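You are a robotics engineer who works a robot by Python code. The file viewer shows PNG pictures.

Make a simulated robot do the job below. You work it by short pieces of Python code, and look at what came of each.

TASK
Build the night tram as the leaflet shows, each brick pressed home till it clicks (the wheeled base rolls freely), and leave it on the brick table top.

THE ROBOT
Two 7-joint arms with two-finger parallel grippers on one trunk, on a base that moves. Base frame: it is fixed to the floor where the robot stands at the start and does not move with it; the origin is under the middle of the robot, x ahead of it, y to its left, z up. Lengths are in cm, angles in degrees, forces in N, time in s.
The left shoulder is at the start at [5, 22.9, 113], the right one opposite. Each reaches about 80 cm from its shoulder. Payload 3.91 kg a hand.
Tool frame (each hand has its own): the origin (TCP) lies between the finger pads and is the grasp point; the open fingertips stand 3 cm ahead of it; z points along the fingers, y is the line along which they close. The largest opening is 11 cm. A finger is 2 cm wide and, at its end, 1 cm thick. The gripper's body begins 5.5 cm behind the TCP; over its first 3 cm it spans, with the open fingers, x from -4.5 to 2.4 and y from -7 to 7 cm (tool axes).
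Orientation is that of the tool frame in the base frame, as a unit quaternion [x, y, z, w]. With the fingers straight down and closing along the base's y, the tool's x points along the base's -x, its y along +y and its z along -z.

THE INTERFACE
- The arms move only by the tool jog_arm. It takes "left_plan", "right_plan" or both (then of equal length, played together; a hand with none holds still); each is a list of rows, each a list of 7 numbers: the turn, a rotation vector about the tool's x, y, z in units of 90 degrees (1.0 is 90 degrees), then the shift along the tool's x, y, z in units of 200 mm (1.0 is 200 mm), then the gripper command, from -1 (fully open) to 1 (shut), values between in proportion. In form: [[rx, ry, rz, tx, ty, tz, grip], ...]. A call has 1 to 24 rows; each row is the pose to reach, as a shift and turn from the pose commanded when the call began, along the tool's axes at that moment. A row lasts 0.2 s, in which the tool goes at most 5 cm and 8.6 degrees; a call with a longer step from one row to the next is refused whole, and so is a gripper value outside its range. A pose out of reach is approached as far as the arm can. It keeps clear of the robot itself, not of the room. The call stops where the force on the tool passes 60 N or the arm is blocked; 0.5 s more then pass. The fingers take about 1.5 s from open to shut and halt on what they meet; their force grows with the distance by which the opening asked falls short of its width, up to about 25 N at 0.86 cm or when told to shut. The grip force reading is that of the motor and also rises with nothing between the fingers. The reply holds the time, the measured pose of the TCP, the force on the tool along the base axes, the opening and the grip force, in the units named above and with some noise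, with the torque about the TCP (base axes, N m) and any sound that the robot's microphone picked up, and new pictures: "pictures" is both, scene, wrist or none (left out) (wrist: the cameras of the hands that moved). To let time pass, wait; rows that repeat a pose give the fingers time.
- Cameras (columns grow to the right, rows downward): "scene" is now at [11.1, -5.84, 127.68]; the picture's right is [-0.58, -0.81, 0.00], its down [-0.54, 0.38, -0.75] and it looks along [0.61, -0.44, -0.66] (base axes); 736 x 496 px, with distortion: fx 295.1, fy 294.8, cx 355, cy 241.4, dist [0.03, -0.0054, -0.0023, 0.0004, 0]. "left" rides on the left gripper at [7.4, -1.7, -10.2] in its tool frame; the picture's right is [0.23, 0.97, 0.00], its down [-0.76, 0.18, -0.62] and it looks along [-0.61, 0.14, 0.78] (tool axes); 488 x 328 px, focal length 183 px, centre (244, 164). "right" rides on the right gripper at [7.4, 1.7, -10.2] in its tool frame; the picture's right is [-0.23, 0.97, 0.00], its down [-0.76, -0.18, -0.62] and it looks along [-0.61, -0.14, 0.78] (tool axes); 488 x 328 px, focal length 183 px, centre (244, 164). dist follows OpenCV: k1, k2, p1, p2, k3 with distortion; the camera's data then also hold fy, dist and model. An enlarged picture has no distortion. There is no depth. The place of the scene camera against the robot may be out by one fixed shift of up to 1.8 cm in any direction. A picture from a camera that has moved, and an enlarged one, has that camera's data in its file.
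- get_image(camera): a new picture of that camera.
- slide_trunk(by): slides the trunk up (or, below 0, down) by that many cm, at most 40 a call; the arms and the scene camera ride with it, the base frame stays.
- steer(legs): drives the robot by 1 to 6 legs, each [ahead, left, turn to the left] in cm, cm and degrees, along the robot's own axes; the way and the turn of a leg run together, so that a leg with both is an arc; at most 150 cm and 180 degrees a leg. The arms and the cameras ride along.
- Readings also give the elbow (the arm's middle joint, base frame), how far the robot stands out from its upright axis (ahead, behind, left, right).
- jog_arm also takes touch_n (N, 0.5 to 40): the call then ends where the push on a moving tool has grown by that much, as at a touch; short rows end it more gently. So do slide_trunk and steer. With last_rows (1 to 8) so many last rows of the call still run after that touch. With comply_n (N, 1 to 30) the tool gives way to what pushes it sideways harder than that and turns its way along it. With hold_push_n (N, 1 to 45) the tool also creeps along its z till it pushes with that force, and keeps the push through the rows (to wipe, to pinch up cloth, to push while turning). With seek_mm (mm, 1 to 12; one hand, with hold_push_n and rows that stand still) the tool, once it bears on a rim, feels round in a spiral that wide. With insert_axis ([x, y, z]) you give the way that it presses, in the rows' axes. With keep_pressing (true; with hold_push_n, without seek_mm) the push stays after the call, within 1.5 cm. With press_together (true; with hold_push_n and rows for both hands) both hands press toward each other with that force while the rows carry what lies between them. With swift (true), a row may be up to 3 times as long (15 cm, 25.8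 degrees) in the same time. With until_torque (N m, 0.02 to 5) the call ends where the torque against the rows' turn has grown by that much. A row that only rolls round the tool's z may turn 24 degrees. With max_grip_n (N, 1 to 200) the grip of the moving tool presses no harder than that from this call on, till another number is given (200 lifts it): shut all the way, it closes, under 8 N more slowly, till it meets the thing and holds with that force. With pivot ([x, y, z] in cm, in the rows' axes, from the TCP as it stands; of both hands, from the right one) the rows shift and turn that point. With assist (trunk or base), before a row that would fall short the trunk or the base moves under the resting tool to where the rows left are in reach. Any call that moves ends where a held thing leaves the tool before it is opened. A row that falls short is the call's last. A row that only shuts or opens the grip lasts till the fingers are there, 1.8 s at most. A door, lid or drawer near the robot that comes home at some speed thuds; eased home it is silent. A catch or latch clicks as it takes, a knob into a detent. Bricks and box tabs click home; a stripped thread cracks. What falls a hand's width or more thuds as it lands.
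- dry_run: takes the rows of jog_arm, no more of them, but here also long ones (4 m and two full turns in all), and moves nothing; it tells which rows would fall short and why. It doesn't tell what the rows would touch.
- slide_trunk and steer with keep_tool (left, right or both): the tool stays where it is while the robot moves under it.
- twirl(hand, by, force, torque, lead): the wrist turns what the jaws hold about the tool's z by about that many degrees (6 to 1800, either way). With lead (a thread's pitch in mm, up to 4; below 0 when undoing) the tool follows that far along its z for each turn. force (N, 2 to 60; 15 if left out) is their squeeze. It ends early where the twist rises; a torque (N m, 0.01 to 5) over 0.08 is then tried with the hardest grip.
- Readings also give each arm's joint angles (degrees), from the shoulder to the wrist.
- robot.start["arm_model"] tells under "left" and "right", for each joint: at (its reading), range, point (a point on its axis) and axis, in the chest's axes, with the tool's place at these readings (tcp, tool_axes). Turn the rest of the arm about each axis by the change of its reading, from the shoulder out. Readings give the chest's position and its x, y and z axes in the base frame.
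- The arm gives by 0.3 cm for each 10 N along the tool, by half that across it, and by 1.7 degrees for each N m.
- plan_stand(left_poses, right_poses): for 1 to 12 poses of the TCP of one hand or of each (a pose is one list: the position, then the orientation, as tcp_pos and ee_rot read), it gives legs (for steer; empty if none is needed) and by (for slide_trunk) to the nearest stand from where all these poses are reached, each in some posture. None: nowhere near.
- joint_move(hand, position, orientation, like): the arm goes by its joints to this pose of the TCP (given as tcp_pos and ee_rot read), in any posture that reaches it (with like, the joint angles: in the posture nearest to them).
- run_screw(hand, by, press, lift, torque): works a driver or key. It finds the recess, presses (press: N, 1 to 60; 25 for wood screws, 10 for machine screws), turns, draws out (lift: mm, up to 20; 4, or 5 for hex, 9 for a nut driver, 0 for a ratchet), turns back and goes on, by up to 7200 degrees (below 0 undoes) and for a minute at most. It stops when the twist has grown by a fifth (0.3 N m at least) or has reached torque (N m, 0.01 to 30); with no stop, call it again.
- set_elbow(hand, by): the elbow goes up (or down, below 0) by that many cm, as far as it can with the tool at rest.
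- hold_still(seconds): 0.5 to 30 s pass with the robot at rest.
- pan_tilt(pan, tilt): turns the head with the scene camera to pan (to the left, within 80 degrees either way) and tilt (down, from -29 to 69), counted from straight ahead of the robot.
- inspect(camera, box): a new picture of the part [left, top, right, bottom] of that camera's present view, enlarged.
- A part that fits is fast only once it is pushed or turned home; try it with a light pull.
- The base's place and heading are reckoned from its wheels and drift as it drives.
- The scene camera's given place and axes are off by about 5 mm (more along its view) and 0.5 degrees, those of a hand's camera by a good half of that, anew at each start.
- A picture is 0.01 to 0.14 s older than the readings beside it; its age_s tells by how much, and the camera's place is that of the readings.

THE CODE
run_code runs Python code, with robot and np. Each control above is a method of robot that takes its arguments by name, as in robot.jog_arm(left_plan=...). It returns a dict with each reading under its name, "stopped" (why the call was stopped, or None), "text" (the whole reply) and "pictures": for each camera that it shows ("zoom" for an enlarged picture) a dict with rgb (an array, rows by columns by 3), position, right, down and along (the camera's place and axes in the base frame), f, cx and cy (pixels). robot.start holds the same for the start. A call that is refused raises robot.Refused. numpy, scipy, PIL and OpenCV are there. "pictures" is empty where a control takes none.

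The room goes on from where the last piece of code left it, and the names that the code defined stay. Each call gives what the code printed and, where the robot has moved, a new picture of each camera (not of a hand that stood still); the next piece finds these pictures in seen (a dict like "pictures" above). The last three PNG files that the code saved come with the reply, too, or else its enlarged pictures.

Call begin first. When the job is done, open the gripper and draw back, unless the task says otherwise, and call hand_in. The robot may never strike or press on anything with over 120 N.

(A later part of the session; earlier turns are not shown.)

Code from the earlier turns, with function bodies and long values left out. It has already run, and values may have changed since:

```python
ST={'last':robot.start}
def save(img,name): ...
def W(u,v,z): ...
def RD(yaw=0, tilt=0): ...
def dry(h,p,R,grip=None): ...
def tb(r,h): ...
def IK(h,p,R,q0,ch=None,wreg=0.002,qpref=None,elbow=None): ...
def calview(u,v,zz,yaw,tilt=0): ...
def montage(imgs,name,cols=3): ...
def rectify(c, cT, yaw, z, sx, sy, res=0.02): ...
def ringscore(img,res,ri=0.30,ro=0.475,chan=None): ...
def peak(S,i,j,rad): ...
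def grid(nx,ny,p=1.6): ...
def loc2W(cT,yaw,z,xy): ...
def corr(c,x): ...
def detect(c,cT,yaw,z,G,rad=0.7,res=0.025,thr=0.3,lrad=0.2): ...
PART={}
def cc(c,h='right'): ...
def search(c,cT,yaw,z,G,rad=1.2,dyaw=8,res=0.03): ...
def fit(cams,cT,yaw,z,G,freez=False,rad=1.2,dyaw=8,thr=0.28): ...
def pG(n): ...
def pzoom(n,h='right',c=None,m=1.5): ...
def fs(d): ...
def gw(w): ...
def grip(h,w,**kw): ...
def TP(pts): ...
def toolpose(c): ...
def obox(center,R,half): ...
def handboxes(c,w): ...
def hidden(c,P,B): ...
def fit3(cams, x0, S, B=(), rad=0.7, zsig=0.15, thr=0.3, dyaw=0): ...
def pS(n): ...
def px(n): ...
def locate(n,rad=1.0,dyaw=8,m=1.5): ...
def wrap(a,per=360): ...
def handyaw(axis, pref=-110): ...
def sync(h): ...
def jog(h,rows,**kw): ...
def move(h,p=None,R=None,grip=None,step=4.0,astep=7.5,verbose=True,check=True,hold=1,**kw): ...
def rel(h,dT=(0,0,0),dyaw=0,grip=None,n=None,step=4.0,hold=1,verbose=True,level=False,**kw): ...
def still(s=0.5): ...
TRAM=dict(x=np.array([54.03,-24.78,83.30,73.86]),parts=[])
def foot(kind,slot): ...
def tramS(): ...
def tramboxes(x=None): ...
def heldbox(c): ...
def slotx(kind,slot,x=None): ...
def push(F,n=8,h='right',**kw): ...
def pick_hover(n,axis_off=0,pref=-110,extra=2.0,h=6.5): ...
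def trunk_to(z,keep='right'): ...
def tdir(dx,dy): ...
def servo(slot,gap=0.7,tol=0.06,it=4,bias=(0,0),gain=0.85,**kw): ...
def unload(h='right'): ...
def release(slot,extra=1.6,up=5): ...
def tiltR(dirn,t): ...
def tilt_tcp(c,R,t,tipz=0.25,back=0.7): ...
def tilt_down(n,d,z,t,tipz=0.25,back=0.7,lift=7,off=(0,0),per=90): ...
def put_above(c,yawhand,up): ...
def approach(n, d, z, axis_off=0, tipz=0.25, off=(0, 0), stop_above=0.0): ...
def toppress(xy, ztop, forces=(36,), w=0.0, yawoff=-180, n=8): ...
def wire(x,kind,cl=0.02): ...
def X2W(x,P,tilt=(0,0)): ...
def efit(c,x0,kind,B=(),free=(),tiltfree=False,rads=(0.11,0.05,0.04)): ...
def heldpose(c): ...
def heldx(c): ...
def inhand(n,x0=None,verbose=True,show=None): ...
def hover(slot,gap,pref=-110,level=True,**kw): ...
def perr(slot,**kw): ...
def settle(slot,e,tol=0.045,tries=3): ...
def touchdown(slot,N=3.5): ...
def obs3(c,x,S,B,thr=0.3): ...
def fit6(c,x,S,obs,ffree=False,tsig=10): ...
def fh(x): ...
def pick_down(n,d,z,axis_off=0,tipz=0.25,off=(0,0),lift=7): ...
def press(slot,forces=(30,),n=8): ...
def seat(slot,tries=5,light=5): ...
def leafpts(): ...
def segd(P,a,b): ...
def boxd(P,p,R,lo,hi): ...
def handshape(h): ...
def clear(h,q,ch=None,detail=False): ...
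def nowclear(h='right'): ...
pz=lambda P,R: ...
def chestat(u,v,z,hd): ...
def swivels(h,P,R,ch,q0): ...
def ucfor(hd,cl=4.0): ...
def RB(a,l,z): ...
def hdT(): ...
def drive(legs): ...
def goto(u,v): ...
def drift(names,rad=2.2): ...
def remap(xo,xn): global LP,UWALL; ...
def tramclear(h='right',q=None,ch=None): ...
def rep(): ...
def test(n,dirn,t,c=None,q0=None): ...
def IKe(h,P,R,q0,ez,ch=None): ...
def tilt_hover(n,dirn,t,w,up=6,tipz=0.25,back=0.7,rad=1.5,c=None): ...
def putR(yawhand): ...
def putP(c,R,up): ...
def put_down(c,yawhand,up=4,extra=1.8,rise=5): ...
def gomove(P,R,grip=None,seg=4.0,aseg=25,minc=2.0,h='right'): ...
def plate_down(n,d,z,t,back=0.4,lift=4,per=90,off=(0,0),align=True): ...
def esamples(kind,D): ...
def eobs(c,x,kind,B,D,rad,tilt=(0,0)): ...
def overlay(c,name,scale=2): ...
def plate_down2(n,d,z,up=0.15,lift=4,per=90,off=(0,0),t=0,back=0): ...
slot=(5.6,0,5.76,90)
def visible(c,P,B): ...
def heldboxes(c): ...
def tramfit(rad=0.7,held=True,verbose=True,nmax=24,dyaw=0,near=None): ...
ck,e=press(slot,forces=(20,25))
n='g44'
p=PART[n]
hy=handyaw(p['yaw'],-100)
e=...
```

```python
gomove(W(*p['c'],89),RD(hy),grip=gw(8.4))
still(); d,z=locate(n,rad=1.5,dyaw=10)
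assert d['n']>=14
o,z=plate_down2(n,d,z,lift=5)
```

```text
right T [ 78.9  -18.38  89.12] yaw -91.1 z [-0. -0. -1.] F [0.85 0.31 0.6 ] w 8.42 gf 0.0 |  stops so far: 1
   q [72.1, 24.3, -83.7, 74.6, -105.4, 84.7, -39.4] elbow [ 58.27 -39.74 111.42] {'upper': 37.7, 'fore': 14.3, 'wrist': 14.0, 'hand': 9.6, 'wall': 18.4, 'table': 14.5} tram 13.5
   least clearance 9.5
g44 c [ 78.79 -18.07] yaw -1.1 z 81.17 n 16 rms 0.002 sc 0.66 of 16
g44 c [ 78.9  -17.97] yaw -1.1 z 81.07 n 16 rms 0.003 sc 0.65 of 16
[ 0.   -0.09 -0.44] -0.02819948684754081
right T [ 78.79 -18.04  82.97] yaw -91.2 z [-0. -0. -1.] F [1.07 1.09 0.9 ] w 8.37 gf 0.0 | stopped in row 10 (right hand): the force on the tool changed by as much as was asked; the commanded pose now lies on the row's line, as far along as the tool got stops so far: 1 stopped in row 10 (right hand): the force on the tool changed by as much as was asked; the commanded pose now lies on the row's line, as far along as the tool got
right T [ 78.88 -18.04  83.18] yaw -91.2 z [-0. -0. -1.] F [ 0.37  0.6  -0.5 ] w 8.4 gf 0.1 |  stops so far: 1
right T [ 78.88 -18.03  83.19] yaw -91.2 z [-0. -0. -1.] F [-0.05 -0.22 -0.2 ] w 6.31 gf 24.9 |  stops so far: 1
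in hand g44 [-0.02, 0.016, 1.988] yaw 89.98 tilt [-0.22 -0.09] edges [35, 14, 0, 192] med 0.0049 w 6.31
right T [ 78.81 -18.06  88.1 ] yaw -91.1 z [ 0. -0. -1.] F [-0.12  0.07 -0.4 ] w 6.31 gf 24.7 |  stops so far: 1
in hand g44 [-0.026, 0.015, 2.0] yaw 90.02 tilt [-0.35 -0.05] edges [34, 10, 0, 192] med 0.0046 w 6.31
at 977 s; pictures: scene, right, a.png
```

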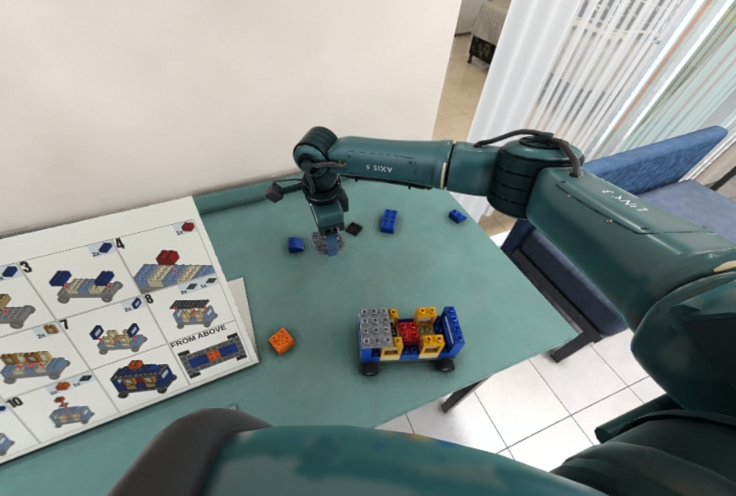

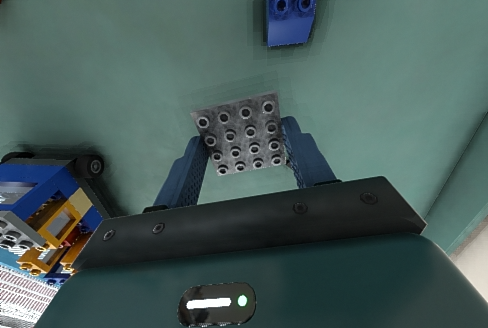

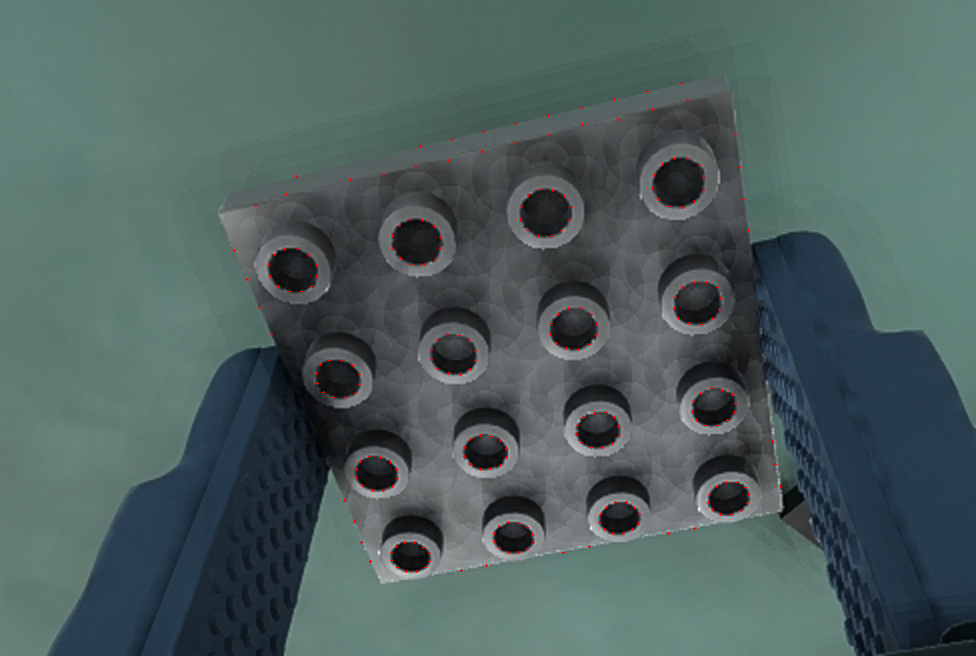

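```python
rel('right',(0,0,9),step=2,verbose=False)
move('right',W(66,-22,98),RD(-100),verbose=False)
trunk_to(127.5)
slot=(0,0,5.76,0)
hover(slot,3.0); still(); rep()
inhand(n)
e=servo(slot,gap=2.0,tol=0.12,bias=(-0.15,0),it=2)
e=servo(slot,gap=0.85,tol=0.05,bias=(-0.1,0))
save(TRAM['z']['rgb'],'a.png')
```

```text
trunk 127.35 None
right T [ 53.86 -24.33  94.92] yaw -107.3 z [-0.  0. -1.] F [-0.61 -0.46 -0.1 ] w 6.31 gf 24.6 |  stops so far: 1
   q [58.7, 56.3, -88.4, 134.6, -119.6, 84.7, 6.0] elbow [ 46.44 -53.25 117.41] {'upper': 50.8, 'fore': 28.8, 'wrist': 26.6, 'hand': 20.5, 'wall': 43.2, 'table': 20.4} tram 2.5
in hand g44 [-0.02, 0.018, 1.995] yaw 90.02 tilt [-0.01 -0.03] edges [34, 13, 0, 192] med 0.0042 w 6.31
tram [54.09, -24.59, 83.27, 72.62] n 16/16 rms 0.005 med 0.006 sc 0.63
   target - held [0.113, -0.051, -2.931, -0.194] lean [-0.02  0.01]
tram [54.16, -24.43, 83.28, 72.71] n 16/16 rms 0.008 med 0.009 sc 0.63
   target - held [-0.106, 0.224, -2.009, -0.249] lean [ 0.07 -0.01]
tram [54.09, -24.48, 83.21, 72.56] n 16/16 rms 0.007 med 0.007 sc 0.63
   target - held [0.1, 0.152, -2.006, -0.194] lean [-0.02 -0.06]
tram [54.09, -24.48, 83.21, 72.58] n 16/16 rms 0.006 med 0.007 sc 0.63
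   target - held [0.104, 0.148, -2.009, -0.172] lean [-0.02 -0.06]
tram [54.13, -24.49, 83.23, 72.59] n 12/12 rms 0.004 med 0.005 sc 0.88
   target - held [0.071, 0.046, -0.909, 0.344] lean [-0.07 -0.1 ]
tram [54.12, -24.49, 83.19, 72.64] n 12/12 rms 0.004 med 0.005 sc 0.88
   target - held [0.077, 0.046, -0.802, 0.345] lean [-0.09 -0.01]
tram [54.15, -24.45, 83.18, 72.59] n 12/12 rms 0.005 med 0.006 sc 0.88
   target - held [-0.009, 0.069, -0.883, -0.196] lean [-0.05 -0.  ]
at 988 s; pictures: scene, right, left, a.png
```

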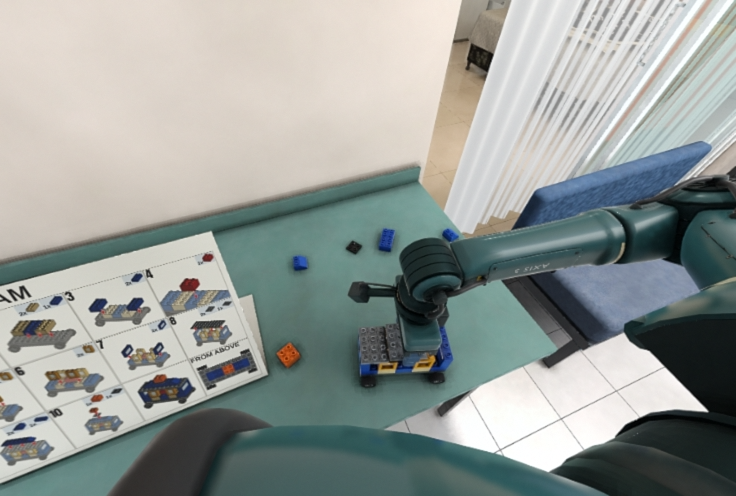

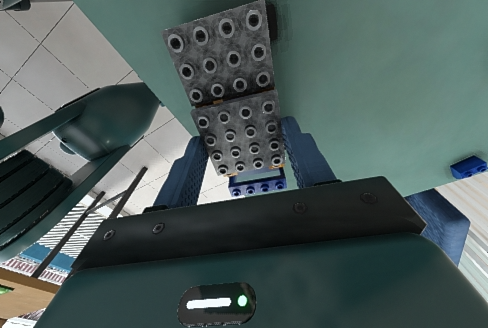

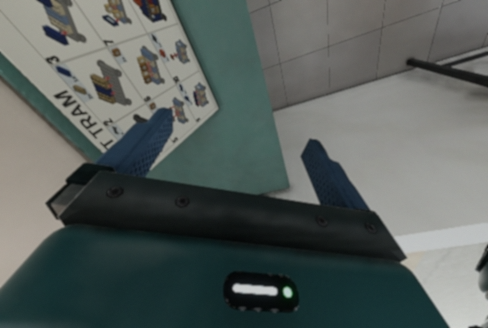

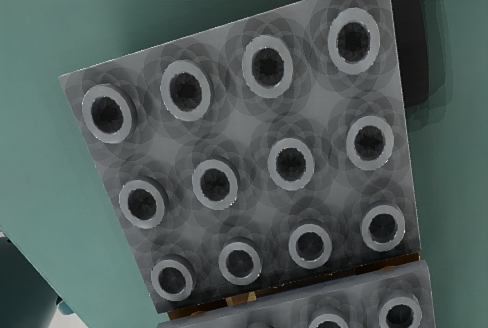

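```python
e=seat(slot)
print(e)
```

```text
touch: True
tram [54.08, -24.48, 83.26, 72.55] n 12/12 rms 0.004 med 0.005 sc 0.89
   target - held [-0.043, 0.095, -0.439, -0.151] lean [-0.03 -0.08]
   target - held [-0.03, 0.087, -0.866, -0.124] lean [-0.05 -0.03]
touch: True
tram [53.99, -24.47, 83.27, 72.62] n 12/12 rms 0.003 med 0.004 sc 0.89
   target - held [0.091, -0.007, -0.462, -0.142] lean [-0.01 -0.  ]
   target - held [0.101, -0.004, -0.874, -0.139] lean [-0.06 -0.1 ]
touch: True
tram [54.02, -24.44, 83.3, 72.69] n 12/12 rms 0.004 med 0.005 sc 0.89
   target - held [-0.147, 0.037, -0.456, -0.163] lean [0.04 0.03]
   target - held [-0.158, 0.037, -0.972, -0.15] lean [-0.09 -0.11]
touch: True
tram [54.17, -24.33, 83.31, 72.63] n 12/12 rms 0.004 med 0.006 sc 0.89
   target - held [0.009, -0.003, -0.334, -0.027] lean [-0.16 -0.06]
[ 0.01 -0.   -0.33 -0.03]
at 1002 s; pictures: scene, right, 2038_zoom.png, 2041_zoom.png, 2045_zoom.png
```

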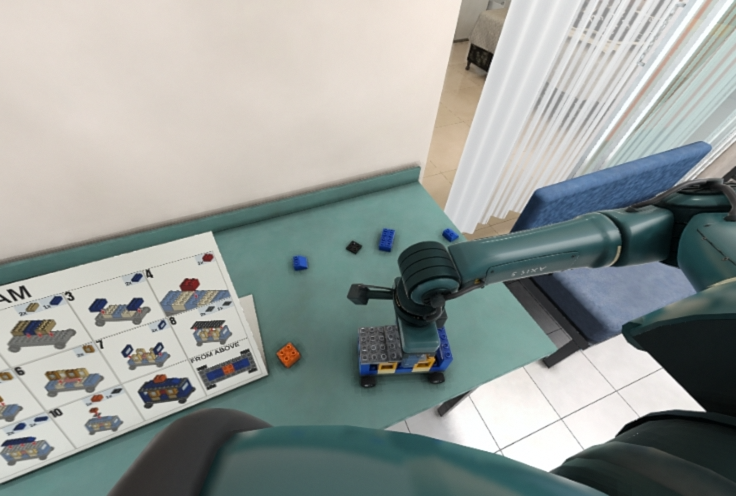

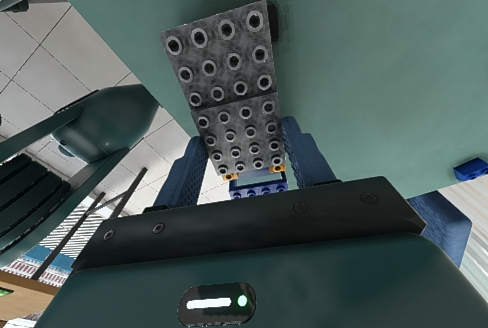

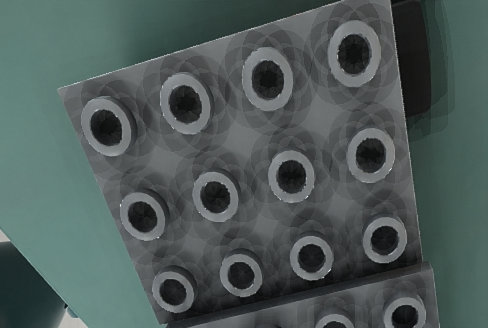

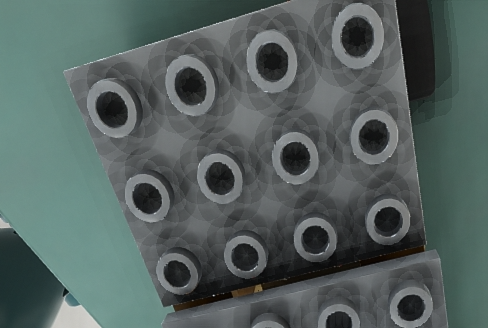

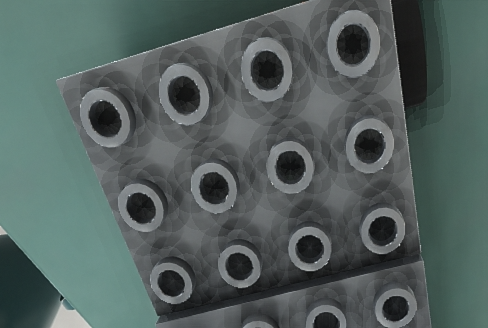

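```python
ck,e=press(slot,forces=(18,24))
print(ck,e)
if ck and abs(e[2])<0.1:
    release(slot,extra=1.6,up=5)
    n='g34a'; p=PART[n]
    for hy in (handyaw(p['yaw'],-170),handyaw(p['yaw'],0)):
        print(hy, dry('right',W(*p['c'],83.0),RD(hy)))
        for zz in (98,89,83.2):
            q,e=IK('right',W(*p['c'],zz),RD(hy),ST['last']['right_joint angles']); print(q,e,clear('right',q,None,True),tramclear('right',q))
```

```text
right T [ 54.12 -24.24  92.13] yaw -107.2 z [ 0.  0. -1.] F [-0.03 -0.32 17.7 ] w 6.31 gf 24.9 |  heard: click stops so far: 1
unloaded F [0.3, -0.4, 3.0] [ 54.12 -24.53  92.1 ]
tram [54.23, -24.23, 83.23, 72.64] n 14/14 rms 0.006 med 0.006 sc 0.70
   target - held [-0.003, 0.0, -0.002, -0.108] lean [-0.16 -0.26]
True [-0.    0.   -0.   -0.11]
right T [ 54.13 -24.41  96.88] yaw -107.2 z [ 0.  0. -1.] F [-0.02  0.51  0.3 ] w 7.88 gf 0.0 |  stops so far: 1
tram [54.17, -24.44, 83.18, 72.67] n 34/34 rms 0.005 med 0.006 sc 0.64
-168.2612144858951 every row is in reach
[  50.65  -10.52  -80.47   97.16 -128.37  108.53   85.51] 0.0015755180626596088 {'upper': 23.2, 'fore': 18.7, 'wrist': 17.2, 'hand': 11.3, 'wall': 41.9, 'table': 22.0} 11.2
[  41.72   -8.37  -84.94   88.86 -138.63   98.74   78.72] 0.001571475324322971 {'upper': 24.5, 'fore': 15.8, 'wrist': 12.6, 'hand': 6.8, 'wall': 41.9, 'table': 14.5} 7.5
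[  37.4    -8.3   -87.36   80.69 -143.03   90.76   75.01] 0.0016691358030177163 {'upper': 25.0, 'fore': 12.9, 'wrist': 9.7, 'hand': 3.9, 'wall': 41.9, 'table': 8.7} 6.2
11.73878551410489 every row is in reach
[  71.18   -9.8   -95.56   97.18 -108.67   90.17  -84.43] 0.002039746879110328 {'upper': 23.7, 'fore': 18.8, 'wrist': 17.2, 'hand': 12.8, 'wall': 46.0, 'table': 23.5} 18.4
[  63.45  -10.14 -104.45   88.88 -116.27   81.05  -87.82] 0.002261559164672939 {'upper': 23.2, 'fore': 15.6, 'wrist': 12.6, 'hand': 8.3, 'wall': 46.0, 'table': 14.5} 16.1
[  57.92  -11.23 -109.01   80.71 -120.19   74.93  -90.91] 0.0025600264367797543 {'upper': 22.8, 'fore': 12.9, 'wrist': 9.7, 'hand': 6.1, 'wall': 46.0, 'table': 8.7} 12.6
at 1010 s; pictures: scene, right, 2052_zoom.png, 2057_zoom.png
```

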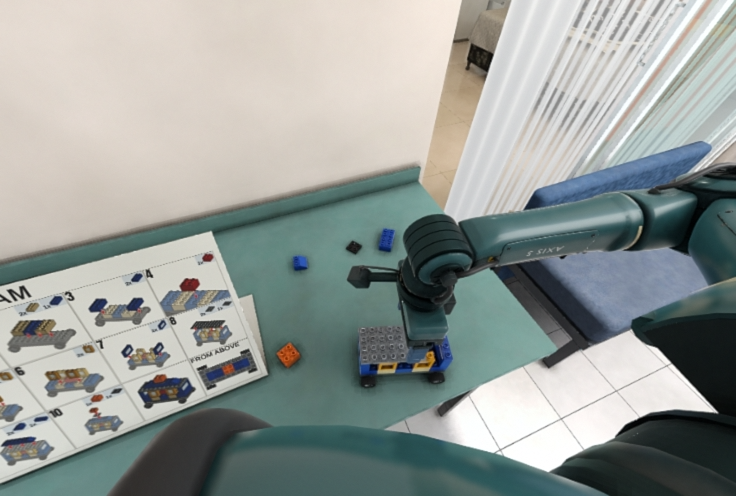

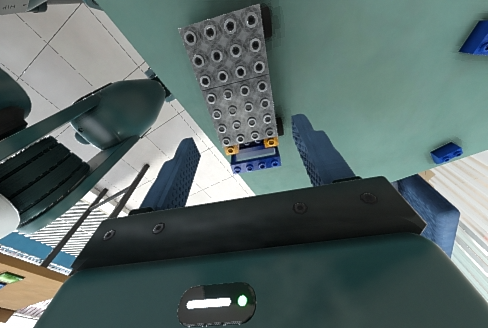

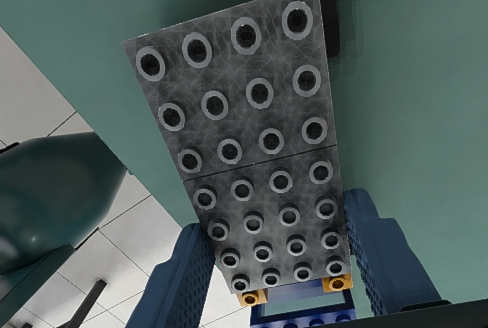

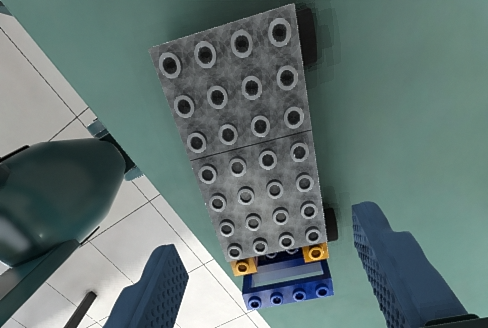

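```python
rel('right',(0,0,3),verbose=False)
hy=handyaw(p['yaw'],0)
gomove(W(54,-6,100),RD(-50),grip=gw(8.4))
gomove(W(*p['c'],98),RD(hy),grip=gw(8.4))
gomove(W(*p['c'],89),RD(hy),grip=gw(8.4))
still(); d,z=locate(n,rad=1.5,dyaw=10); save(z['rgb'],'a.png')
```

```text
right T [ 53.76  -5.84 100.27] yaw -49.6 z [ 0.  0. -1.] F [-0.58 -0.14  0.  ] w 8.38 gf 0.1 |  stops so far: 1
   q [70.5, 16.0, -89.8, 121.2, -108.8, 95.0, -26.6] elbow [ 59.08 -35.58 117.43] {'upper': 34.9, 'fore': 21.0, 'wrist': 17.9, 'hand': 10.4, 'wall': 42.4, 'table': 25.6} tram 10.1
   least clearance 10.4
right T [52.06  7.67 98.11] yaw 11.8 z [ 0. -0. -1.] F [-0.   -0.41  0.  ] w 8.38 gf 0.0 |  stops so far: 1
   q [74.1, -10.1, -97.1, 97.3, -106.1, 87.9, -83.6] elbow [ 59.74 -21.42 118.83] {'upper': 23.7, 'fore': 18.8, 'wrist': 17.1, 'hand': 12.7, 'wall': 45.9, 'table': 23.6} tram 18.5
   least clearance 10.7
right T [51.97  7.69 88.92] yaw 12.1 z [-0. -0. -1.] F [ 0.46  0.22 -0.1 ] w 8.38 gf 0.1 |  stops so far: 1
   q [65.2, -10.5, -106.1, 89.1, -114.5, 79.4, -87.3] elbow [ 57.94 -21.28 114.07] {'upper': 23.0, 'fore': 15.6, 'wrist': 12.6, 'hand': 8.3, 'wall': 46.0, 'table': 14.4} tram 16.7
   least clearance 8.3
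g34a c [52.06  7.71] yaw 101.5 z 81.13 n 12 rms 0.002 sc 0.71 of 12
at 1021 s; pictures: scene, right, a.png
```

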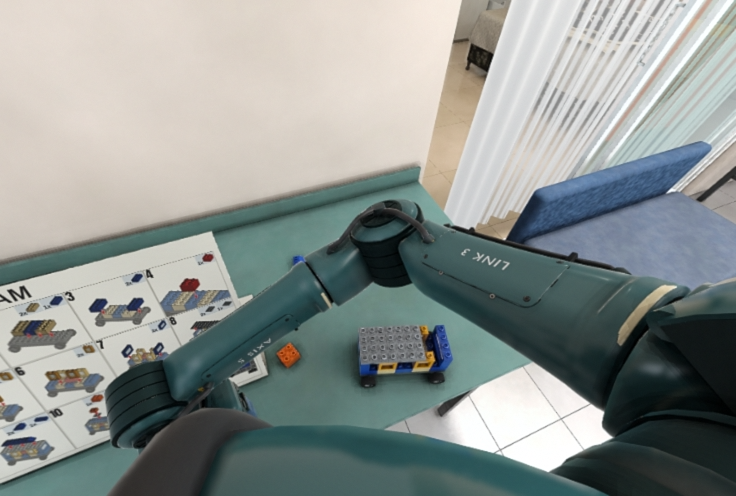

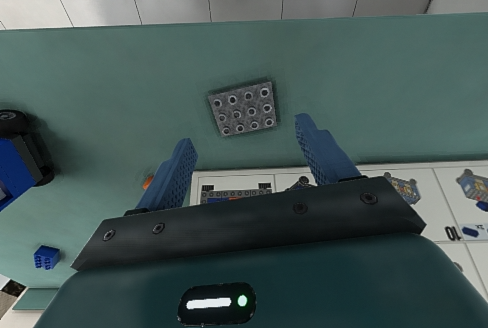

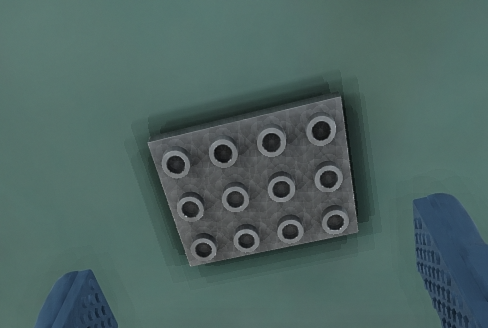

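```python
o,z=plate_down2(n,d,z,lift=5)
rel('right',(0,0,10),step=2,verbose=False)
gomove(W(54,-8,100),RD(-50))
gomove(W(53,-26,100),RD(-107))
slot=(-5.6,0,5.76,90)
t=slotx('p34',slot); print(dry('right',W(t[0],t[1],t[2]+2),RD(-107)))
print(IK('right',W(t[0],t[1],t[2]+2),RD(-107),ST['last']['right_joint angles']))
print(robot.start['arm_model']['right'])
```

```text
g34a c [51.95  7.73] yaw 101.6 z 81.08 n 12 rms 0.005 sc 0.70 of 12
[-0.12  0.06 -0.62] 0.040630454758940004
right T [51.97  7.84 82.97] yaw 11.6 z [-0. -0. -1.] F [ 0.19 -0.36  0.6 ] w 8.38 gf 0.0 | stopped in row 15 (right hand): the force on the tool changed by as much as was asked; the commanded pose now lies on the row's line, as far along as the tool got stops so far: 1 stopped in row 15 (right hand): the force on the tool changed by as much as was asked; the commanded pose now lies on the row's line, as far along as the tool got
right T [52.02  7.79 83.03] yaw 11.6 z [-0.  0. -1.] F [ 0.65 -0.15  0.1 ] w 8.38 gf 0.0 |  stops so far: 1
right T [52.04  7.79 83.03] yaw 11.6 z [-0. -0. -1.] F [0.59 0.55 0.2 ] w 6.28 gf 25.0 |  stops so far: 1
in hand g34a [0.005, 0.021, 2.006] yaw 89.88 tilt [-0.35  0.01] edges [32, 14, 0, 144] med 0.0053 w 6.28
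right T [52.11  7.65 88.02] yaw 11.6 z [ 0. -0. -1.] F [-0.07  0.29  0.4 ] w 6.28 gf 25.3 |  stops so far: 1
in hand g34a [-0.008, 0.016, 2.025] yaw 89.94 tilt [-0.5  -0.05] edges [32, 14, 0, 144] med 0.0051 w 6.28
right T [53.95 -8.14 99.92] yaw -50.3 z [ 0.  0. -1.] F [-0.66 -0.26  0.4 ] w 6.28 gf 25.4 |  stops so far: 1
   q [71.4, 20.9, -91.3, 124.3, -108.9, 93.1, -27.3] elbow [ 58.54 -38.06 118.08] {'upper': 37.5, 'fore': 21.6, 'wrist': 18.5, 'hand': 11.3, 'wall': 42.3, 'table': 25.4} tram 8.8
   least clearance 10.4
right T [ 53.07 -26.07  99.92] yaw -107.1 z [-0.    0.01 -1.  ] F [ 0.22 -0.05  0.1 ] w 6.28 gf 25.1 |  stops so far: 1
   q [64.3, 62.2, -84.5, 141.2, -110.8, 88.1, 5.1] elbow [ 45.25 -55.18 120.46] {'upper': 51.1, 'fore': 32.4, 'wrist': 30.1, 'hand': 23.9, 'wall': 44.1, 'table': 25.5} tram 7.6
   least clearance 13.3
every row is in reach
(array([  55.  ,   67.4 ,  -92.02,  134.18, -124.36,   75.72,   -2.09]), 0.00041899338451950786)
{'at': [71.33, 80.56, -43.23, 123.26, -76.2, 115.16, -135.46], 'range': [[-66.0, 170.0], [-23.0, 147.0], [-147.0, 147.0], [2.0, 144.0], [-164.0, 164.0], [-115.0, 115.0], [-172.0, 172.0]], 'point': [[5.0, -16.46, 0.0], [5.0, -22.9, 0.0], [6.44, -32.07, -0.49], [11.56, -53.26, -0.68], [18.97, -48.69, 3.83], [32.13, -35.73, 12.51], [32.13, -35.74, 7.01]], 'axis': [[0.0, -1.0, 0.0], [-0.3202, 0.0, -0.9474], [0.1553, -0.9865, -0.0525], [-0.4617, -0.1195, 0.879], [0.6451, 0.6349, 0.4251], [-0.7014, 0.7127, -0.0002], [0.0, -0.0002, -1.0]], 'slides': [False, False, False, False, False, False, False], 'tcp': [32.13, -35.74, -6.49], 'tool_axes': [[-1.0, 0.0, 0.0], [0.0, 1.0, -0.0002], [0.0, -0.0002, -1.0]]}
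at 1042 s; pictures: scene, right, a.png
```

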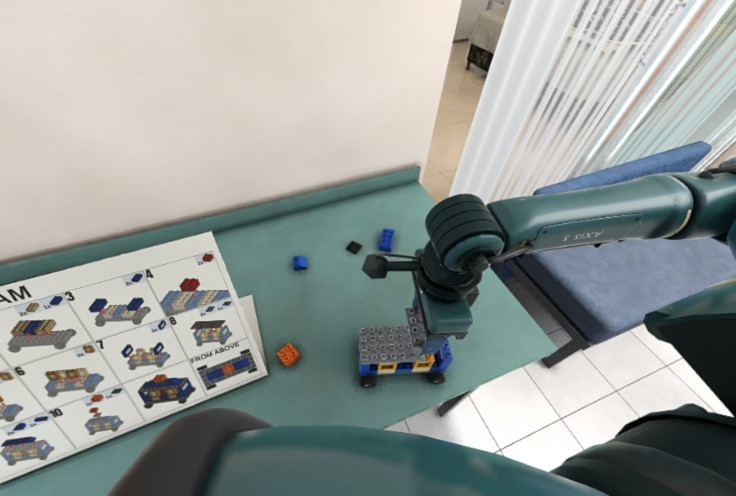

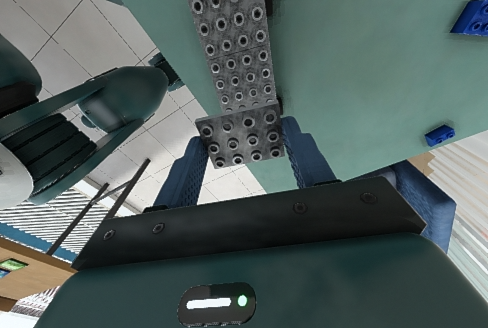

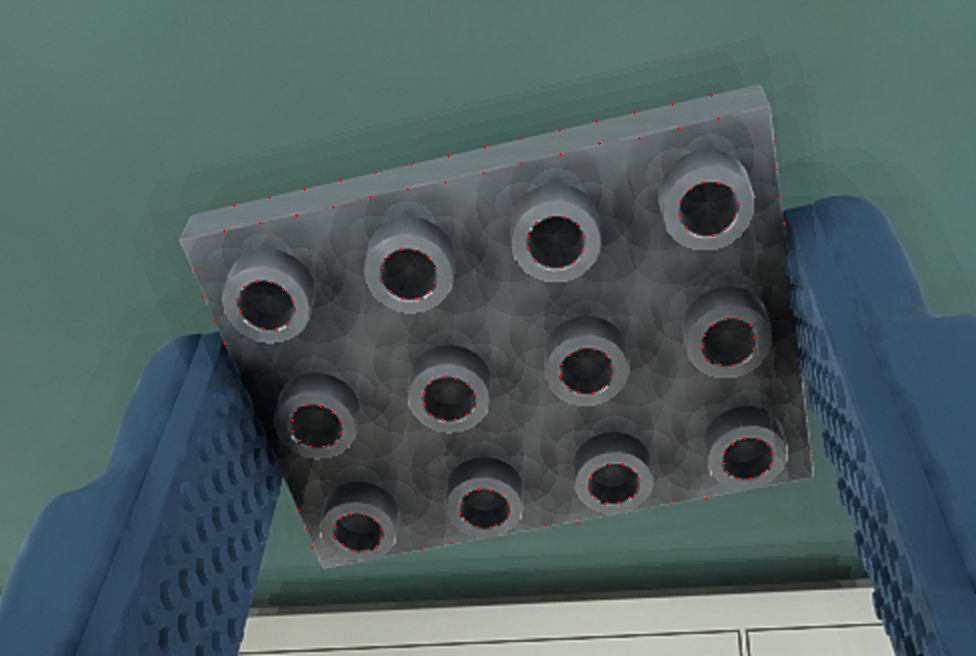

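```python
hover(slot,3.0); still(); rep()
inhand(n)
e=servo(slot,gap=2.0,tol=0.12,bias=(-0.15,0),it=2)
e=servo(slot,gap=0.85,tol=0.05,bias=(-0.06,0))
e=seat(slot,tries=7); print(e)
```

```text
right T [ 52.46 -29.7   95.04] yaw -107.5 z [ 0.    0.01 -1.  ] F [-0.22  0.05  0.  ] w 6.28 gf 25.2 |  stops so far: 1
   q [57.2, 69.6, -88.6, 138.0, -119.6, 78.7, -2.0] elbow [ 40.99 -56.88 120.7 ] {'upper': 51.1, 'fore': 33.9, 'wrist': 31.8, 'hand': 25.8, 'wall': 44.7, 'table': 20.5} tram 2.6
in hand g34a [0.006, 0.02, 1.994] yaw 89.93 tilt [0.15 0.07] edges [31, 14, 0, 144] med 0.0050 w 6.28
tram [54.19, -24.53, 83.35, 72.63] n 16/16 rms 0.009 med 0.004 sc 0.70
   target - held [0.027, -0.062, -2.986, 0.229] lean [ 0.03 -0.16]
tram [54.13, -24.45, 83.23, 72.63] n 15/15 rms 0.005 med 0.007 sc 0.71
   target - held [-0.067, 0.126, -2.024, -0.205] lean [-0.01 -0.13]
tram [54.13, -24.45, 83.24, 72.64] n 15/15 rms 0.004 med 0.006 sc 0.71
   target - held [-0.067, 0.127, -2.021, -0.194] lean [-0.01 -0.13]
tram [54.21, -24.32, 83.29, 72.77] n 15/15 rms 0.003 med 0.003 sc 0.71
   target - held [0.087, 0.219, -0.891, -0.227] lean [-0.01 -0.12]
tram [54.0, -24.4, 83.1, 72.66] n 15/14 rms 0.004 med 0.004 sc 0.71
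   target - held [0.016, 0.028, -0.793, -0.217] lean [ 0.04 -0.11]
touch: True
tram [54.15, -24.62, 83.29, 72.74] n 15/15 rms 0.003 med 0.004 sc 0.73
   target - held [-0.004, 0.0, -0.371, -0.113] lean [-0.02 -0.04]
right T [ 52.51 -29.74  92.47] yaw -107.1 z [ 0.    0.01 -1.  ] F [-0.51 -0.43  4.9 ] w 6.28 gf 25.2 |  stops so far: 1
tram [54.16, -24.6, 83.29, 72.75] n 15/15 rms 0.004 med 0.004 sc 0.73
   target - held [-0.006, -0.0, -0.363, -0.112] lean [-0.05 -0.02]
unloaded F [-0.1, -0.3, 2.8] [ 52.48 -29.83  92.47]
   target - held [-0.003, 0.009, -0.505, -0.15] lean [ 0.11 -0.13]
touch: True
tram [54.11, -24.37, 83.23, 72.8] n 15/15 rms 0.004 med 0.004 sc 0.73
   target - held [-0.005, -0.002, -0.369, 0.111] lean [ 0.03 -0.08]
right T [ 52.48 -29.6   92.48] yaw -107.2 z [ 0.    0.01 -1.  ] F [0.03 0.32 5.8 ] w 6.28 gf 24.7 |  stops so far: 1
tram [54.12, -24.33, 83.23, 72.77] n 15/15 rms 0.003 med 0.004 sc 0.73
   target - held [-0.006, -0.001, -0.354, 0.056] lean [-0.02 -0.06]
[-0.01 -0.   -0.35  0.06]
at 1056 s; pictures: scene, right, 2159_zoom.png, 2163_zoom.png, 2166_zoom.png
```

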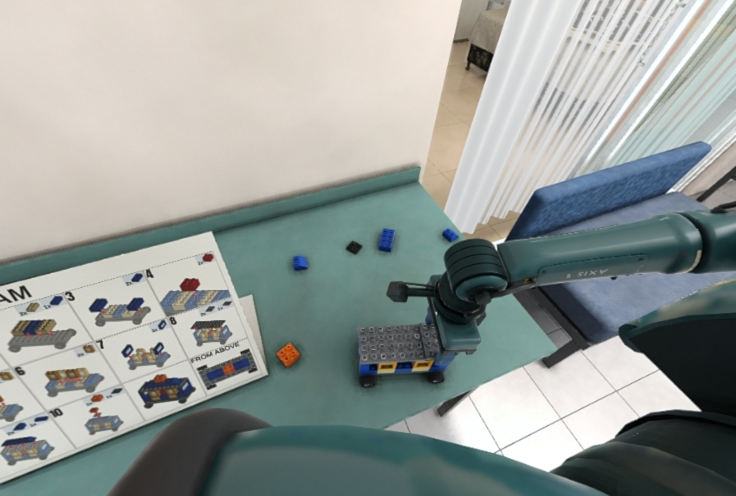

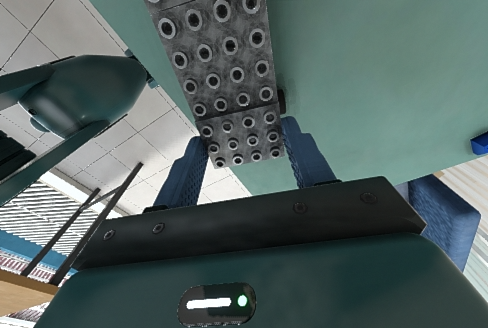

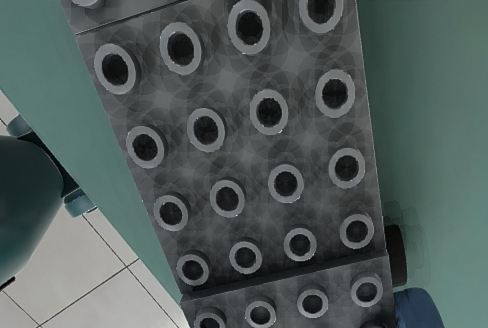

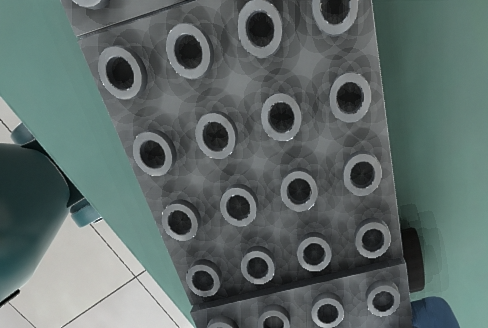

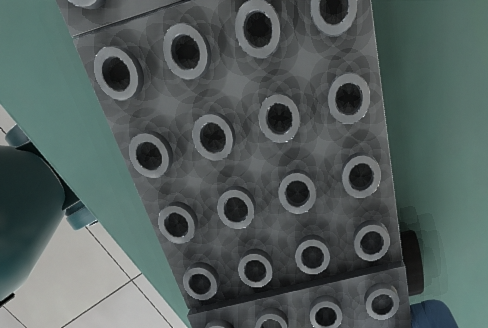

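```python
ck,e=press(slot,forces=(20,25))
print(ck,e)
if ck and abs(e[2])<0.1:
    release(slot,extra=1.6,up=5)
    save(TRAM['z']['rgb'],'a.png')
```

```text
right T [ 52.42 -29.45  92.04] yaw -107.2 z [ 0.    0.01 -1.  ] F [-0.66 -0.26 20.9 ] w 6.28 gf 24.6 |  heard: click stops so far: 1
unloaded F [1.0, 1.3, 2.7] [ 52.35 -29.86  92.16]
tram [54.24, -24.34, 83.19, 72.72] n 15/15 rms 0.004 med 0.004 sc 0.72
   target - held [-0.004, -0.004, -0.026, 0.058] lean [-0.13 -0.22]
True [-0.   -0.   -0.03  0.06]
right T [ 52.45 -29.84  97.11] yaw -107.2 z [ 0.    0.01 -1.  ] F [0.68 0.17 0.8 ] w 7.92 gf 0.1 |  stops so far: 1
tram [54.29, -24.36, 83.24, 72.74] n 28/28 rms 0.004 med 0.004 sc 0.75
at 1063 s; pictures: scene, right, a.png
```

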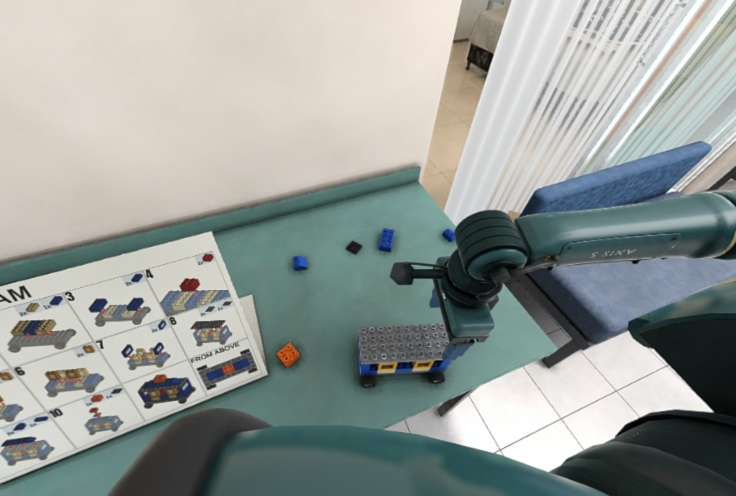

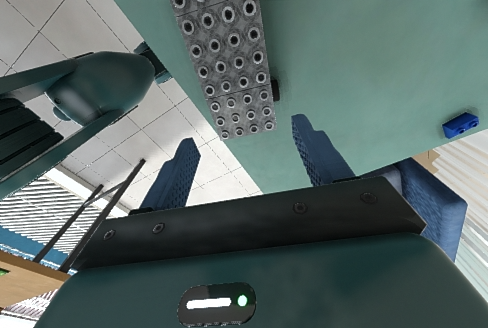

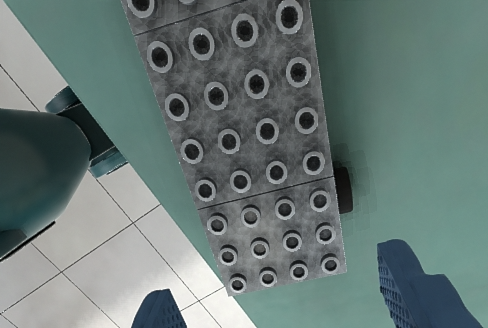

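```python
n='blueA'; p=PART[n]
rel('right',(0,0,2.5),verbose=False)
gomove(W(70,-33,99),RD(-70),grip=gw(5.2))
trunk_to(118)
hy=handyaw(p['yaw']+90,-70); print(hy,dry('right',W(*p['c'],83.5),RD(hy)))
gomove(W(*p['c'],89),RD(hy),grip=gw(5.2))
still(); d,z=locate(n,rad=1.5,dyaw=10); save(z['rgb'],'a.png')
```

```text
right T [ 70.01 -33.02  98.93] yaw -69.8 z [-0. -0. -1.] F [-0.05  0.19  1.  ] w 5.17 gf 0.1 |  stops so far: 1
   q [69.8, 56.2, -81.5, 103.8, -102.9, 84.8, -63.3] elbow [ 48.19 -53.35 121.22] {'upper': 50.9, 'fore': 31.0, 'wrist': 29.4, 'hand': 23.6, 'wall': 26.5, 'table': 24.4} tram 11.0
   least clearance 23.6
trunk 117.91 None
-34.024498964607815 every row is in reach
right T [ 83.37 -35.16  89.17] yaw -34.4 z [-0.  0. -1.] F [-0.56 -0.65 -0.9 ] w 5.17 gf 0.0 |  stops so far: 1
   q [75.4, 37.3, -81.9, 63.4, -100.0, 84.0, -120.5] elbow [ 55.57 -46.03 111.69] {'upper': 43.3, 'fore': 31.6, 'wrist': 31.4, 'hand': 27.0, 'wall': 13.5, 'table': 14.7} tram 17.5
   least clearance 13.5
blueA c [ 83.42 -35.01] yaw -34.2 z 82.38 n 8 rms 0.001 sc 0.70 of 8
at 1075 s; pictures: scene, right, left, a.png
```

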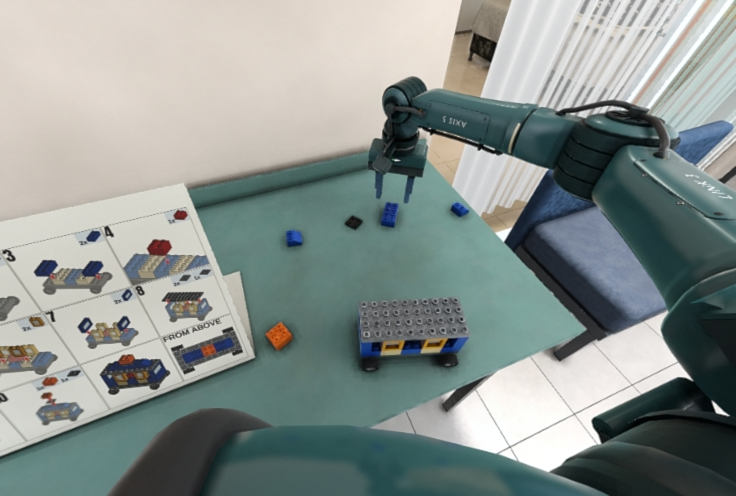

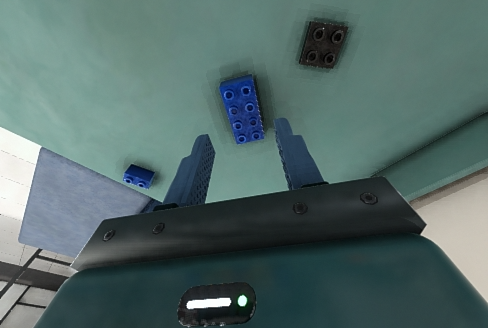

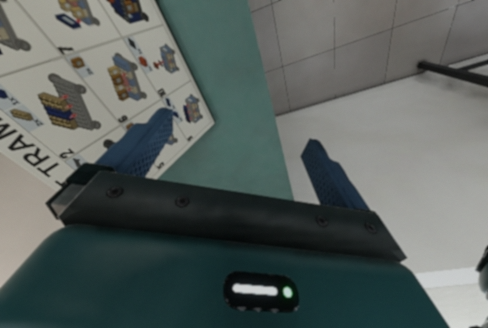

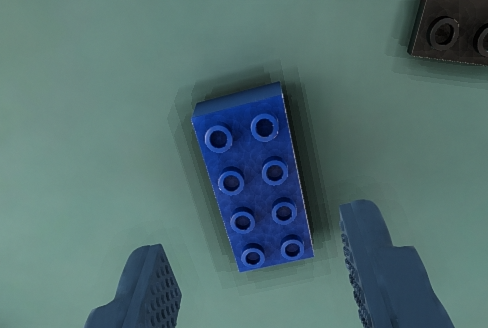

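```python
o,z=pick_down(n,d,z,axis_off=90,tipz=0.7,lift=7)
rel('right',(0,0,8),step=2,verbose=False)
move('right',W(68,-28,99),RD(-85),verbose=False)
trunk_to(128.5)
slot=(0,0,6.4,0)
hover(slot,3.0); still(); rep()
inhand(n)
e=servo(slot,gap=1.6,tol=0.12,it=2)
e=servo(slot,gap=0.75,tol=0.05)
save(TRAM['z']['rgb'],'b.png')
```

```text
blueA c [ 83.46 -34.98] yaw -34.1 z 82.41 n 8 rms 0.004 sc 0.68 of 8
[-0.11  0.   -0.11] -0.2587225766256154
right T [ 83.36 -34.95  83.78] yaw -33.8 z [ 0. -0. -1.] F [-0.02  0.1  -0.2 ] w 3.04 gf 24.7 |  stops so far: 1
in hand blueA [-0.016, 0.017, 1.37] yaw -0.12 tilt [ 0.41 -0.33] edges [28, 19, 16, 96] med 0.0053 w 3.04
in hand blueA [-0.018, 0.016, 1.373] yaw -0.17 tilt [ 0.3  -0.43] edges [27, 17, 17, 96] med 0.0053 w 3.06
trunk 128.13 None
right T [ 54.33 -24.5   96.37] yaw -107.5 z [-0.01  0.01 -1.  ] F [0.39 0.09 0.1 ] w 3.06 gf 25.0 |  stops so far: 1
   q [58.6, 56.7, -86.3, 134.6, -117.6, 85.7, 5.1] elbow [ 46.37 -53.42 118.59] {'upper': 51.1, 'fore': 29.2, 'wrist': 27.0, 'hand': 20.9, 'wall': 42.7, 'table': 21.9} tram 4.0
in hand blueA [-0.005, 0.021, 1.342] yaw -0.22 tilt [-0.24  0.21] edges [28, 18, 16, 95] med 0.0044 w 3.06
tram [54.1, -24.45, 83.17, 72.73] n 14/14 rms 0.005 med 0.005 sc 0.83
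   target - held [-0.139, 0.032, -3.177, 0.257] lean [ 0.17 -0.28]
tram [54.07, -24.47, 83.3, 72.69] n 16/16 rms 0.007 med 0.007 sc 0.66
   target - held [-0.093, -0.082, -1.59, 0.238] lean [ 0.11 -0.21]
tram [54.08, -24.4, 83.4, 72.71] n 16/16 rms 0.008 med 0.008 sc 0.66
   target - held [0.09, -0.014, -1.574, 0.235] lean [ 0.2  -0.28]
tram [54.08, -24.4, 83.41, 72.71] n 16/16 rms 0.006 med 0.006 sc 0.67
   target - held [0.091, -0.013, -1.565, 0.234] lean [ 0.2  -0.28]
tram [54.18, -24.36, 83.22, 72.73] n 15/17 rms 0.009 med 0.008 sc 0.65
   target - held [0.044, 0.07, -0.827, -0.199] lean [ 0.21 -0.25]
tram [54.13, -24.4, 83.36, 72.69] n 15/16 rms 0.009 med 0.007 sc 0.66
   target - held [-0.009, -0.08, -0.706, -0.272] lean [ 0.13 -0.31]
tram [54.26, -24.38, 83.2, 72.72] n 16/17 rms 0.009 med 0.009 sc 0.66
   target - held [-0.026, 0.009, -0.75, -0.269] lean [ 0.09 -0.36]
at 1094 s; pictures: scene, right, left, a.png, b.png
```

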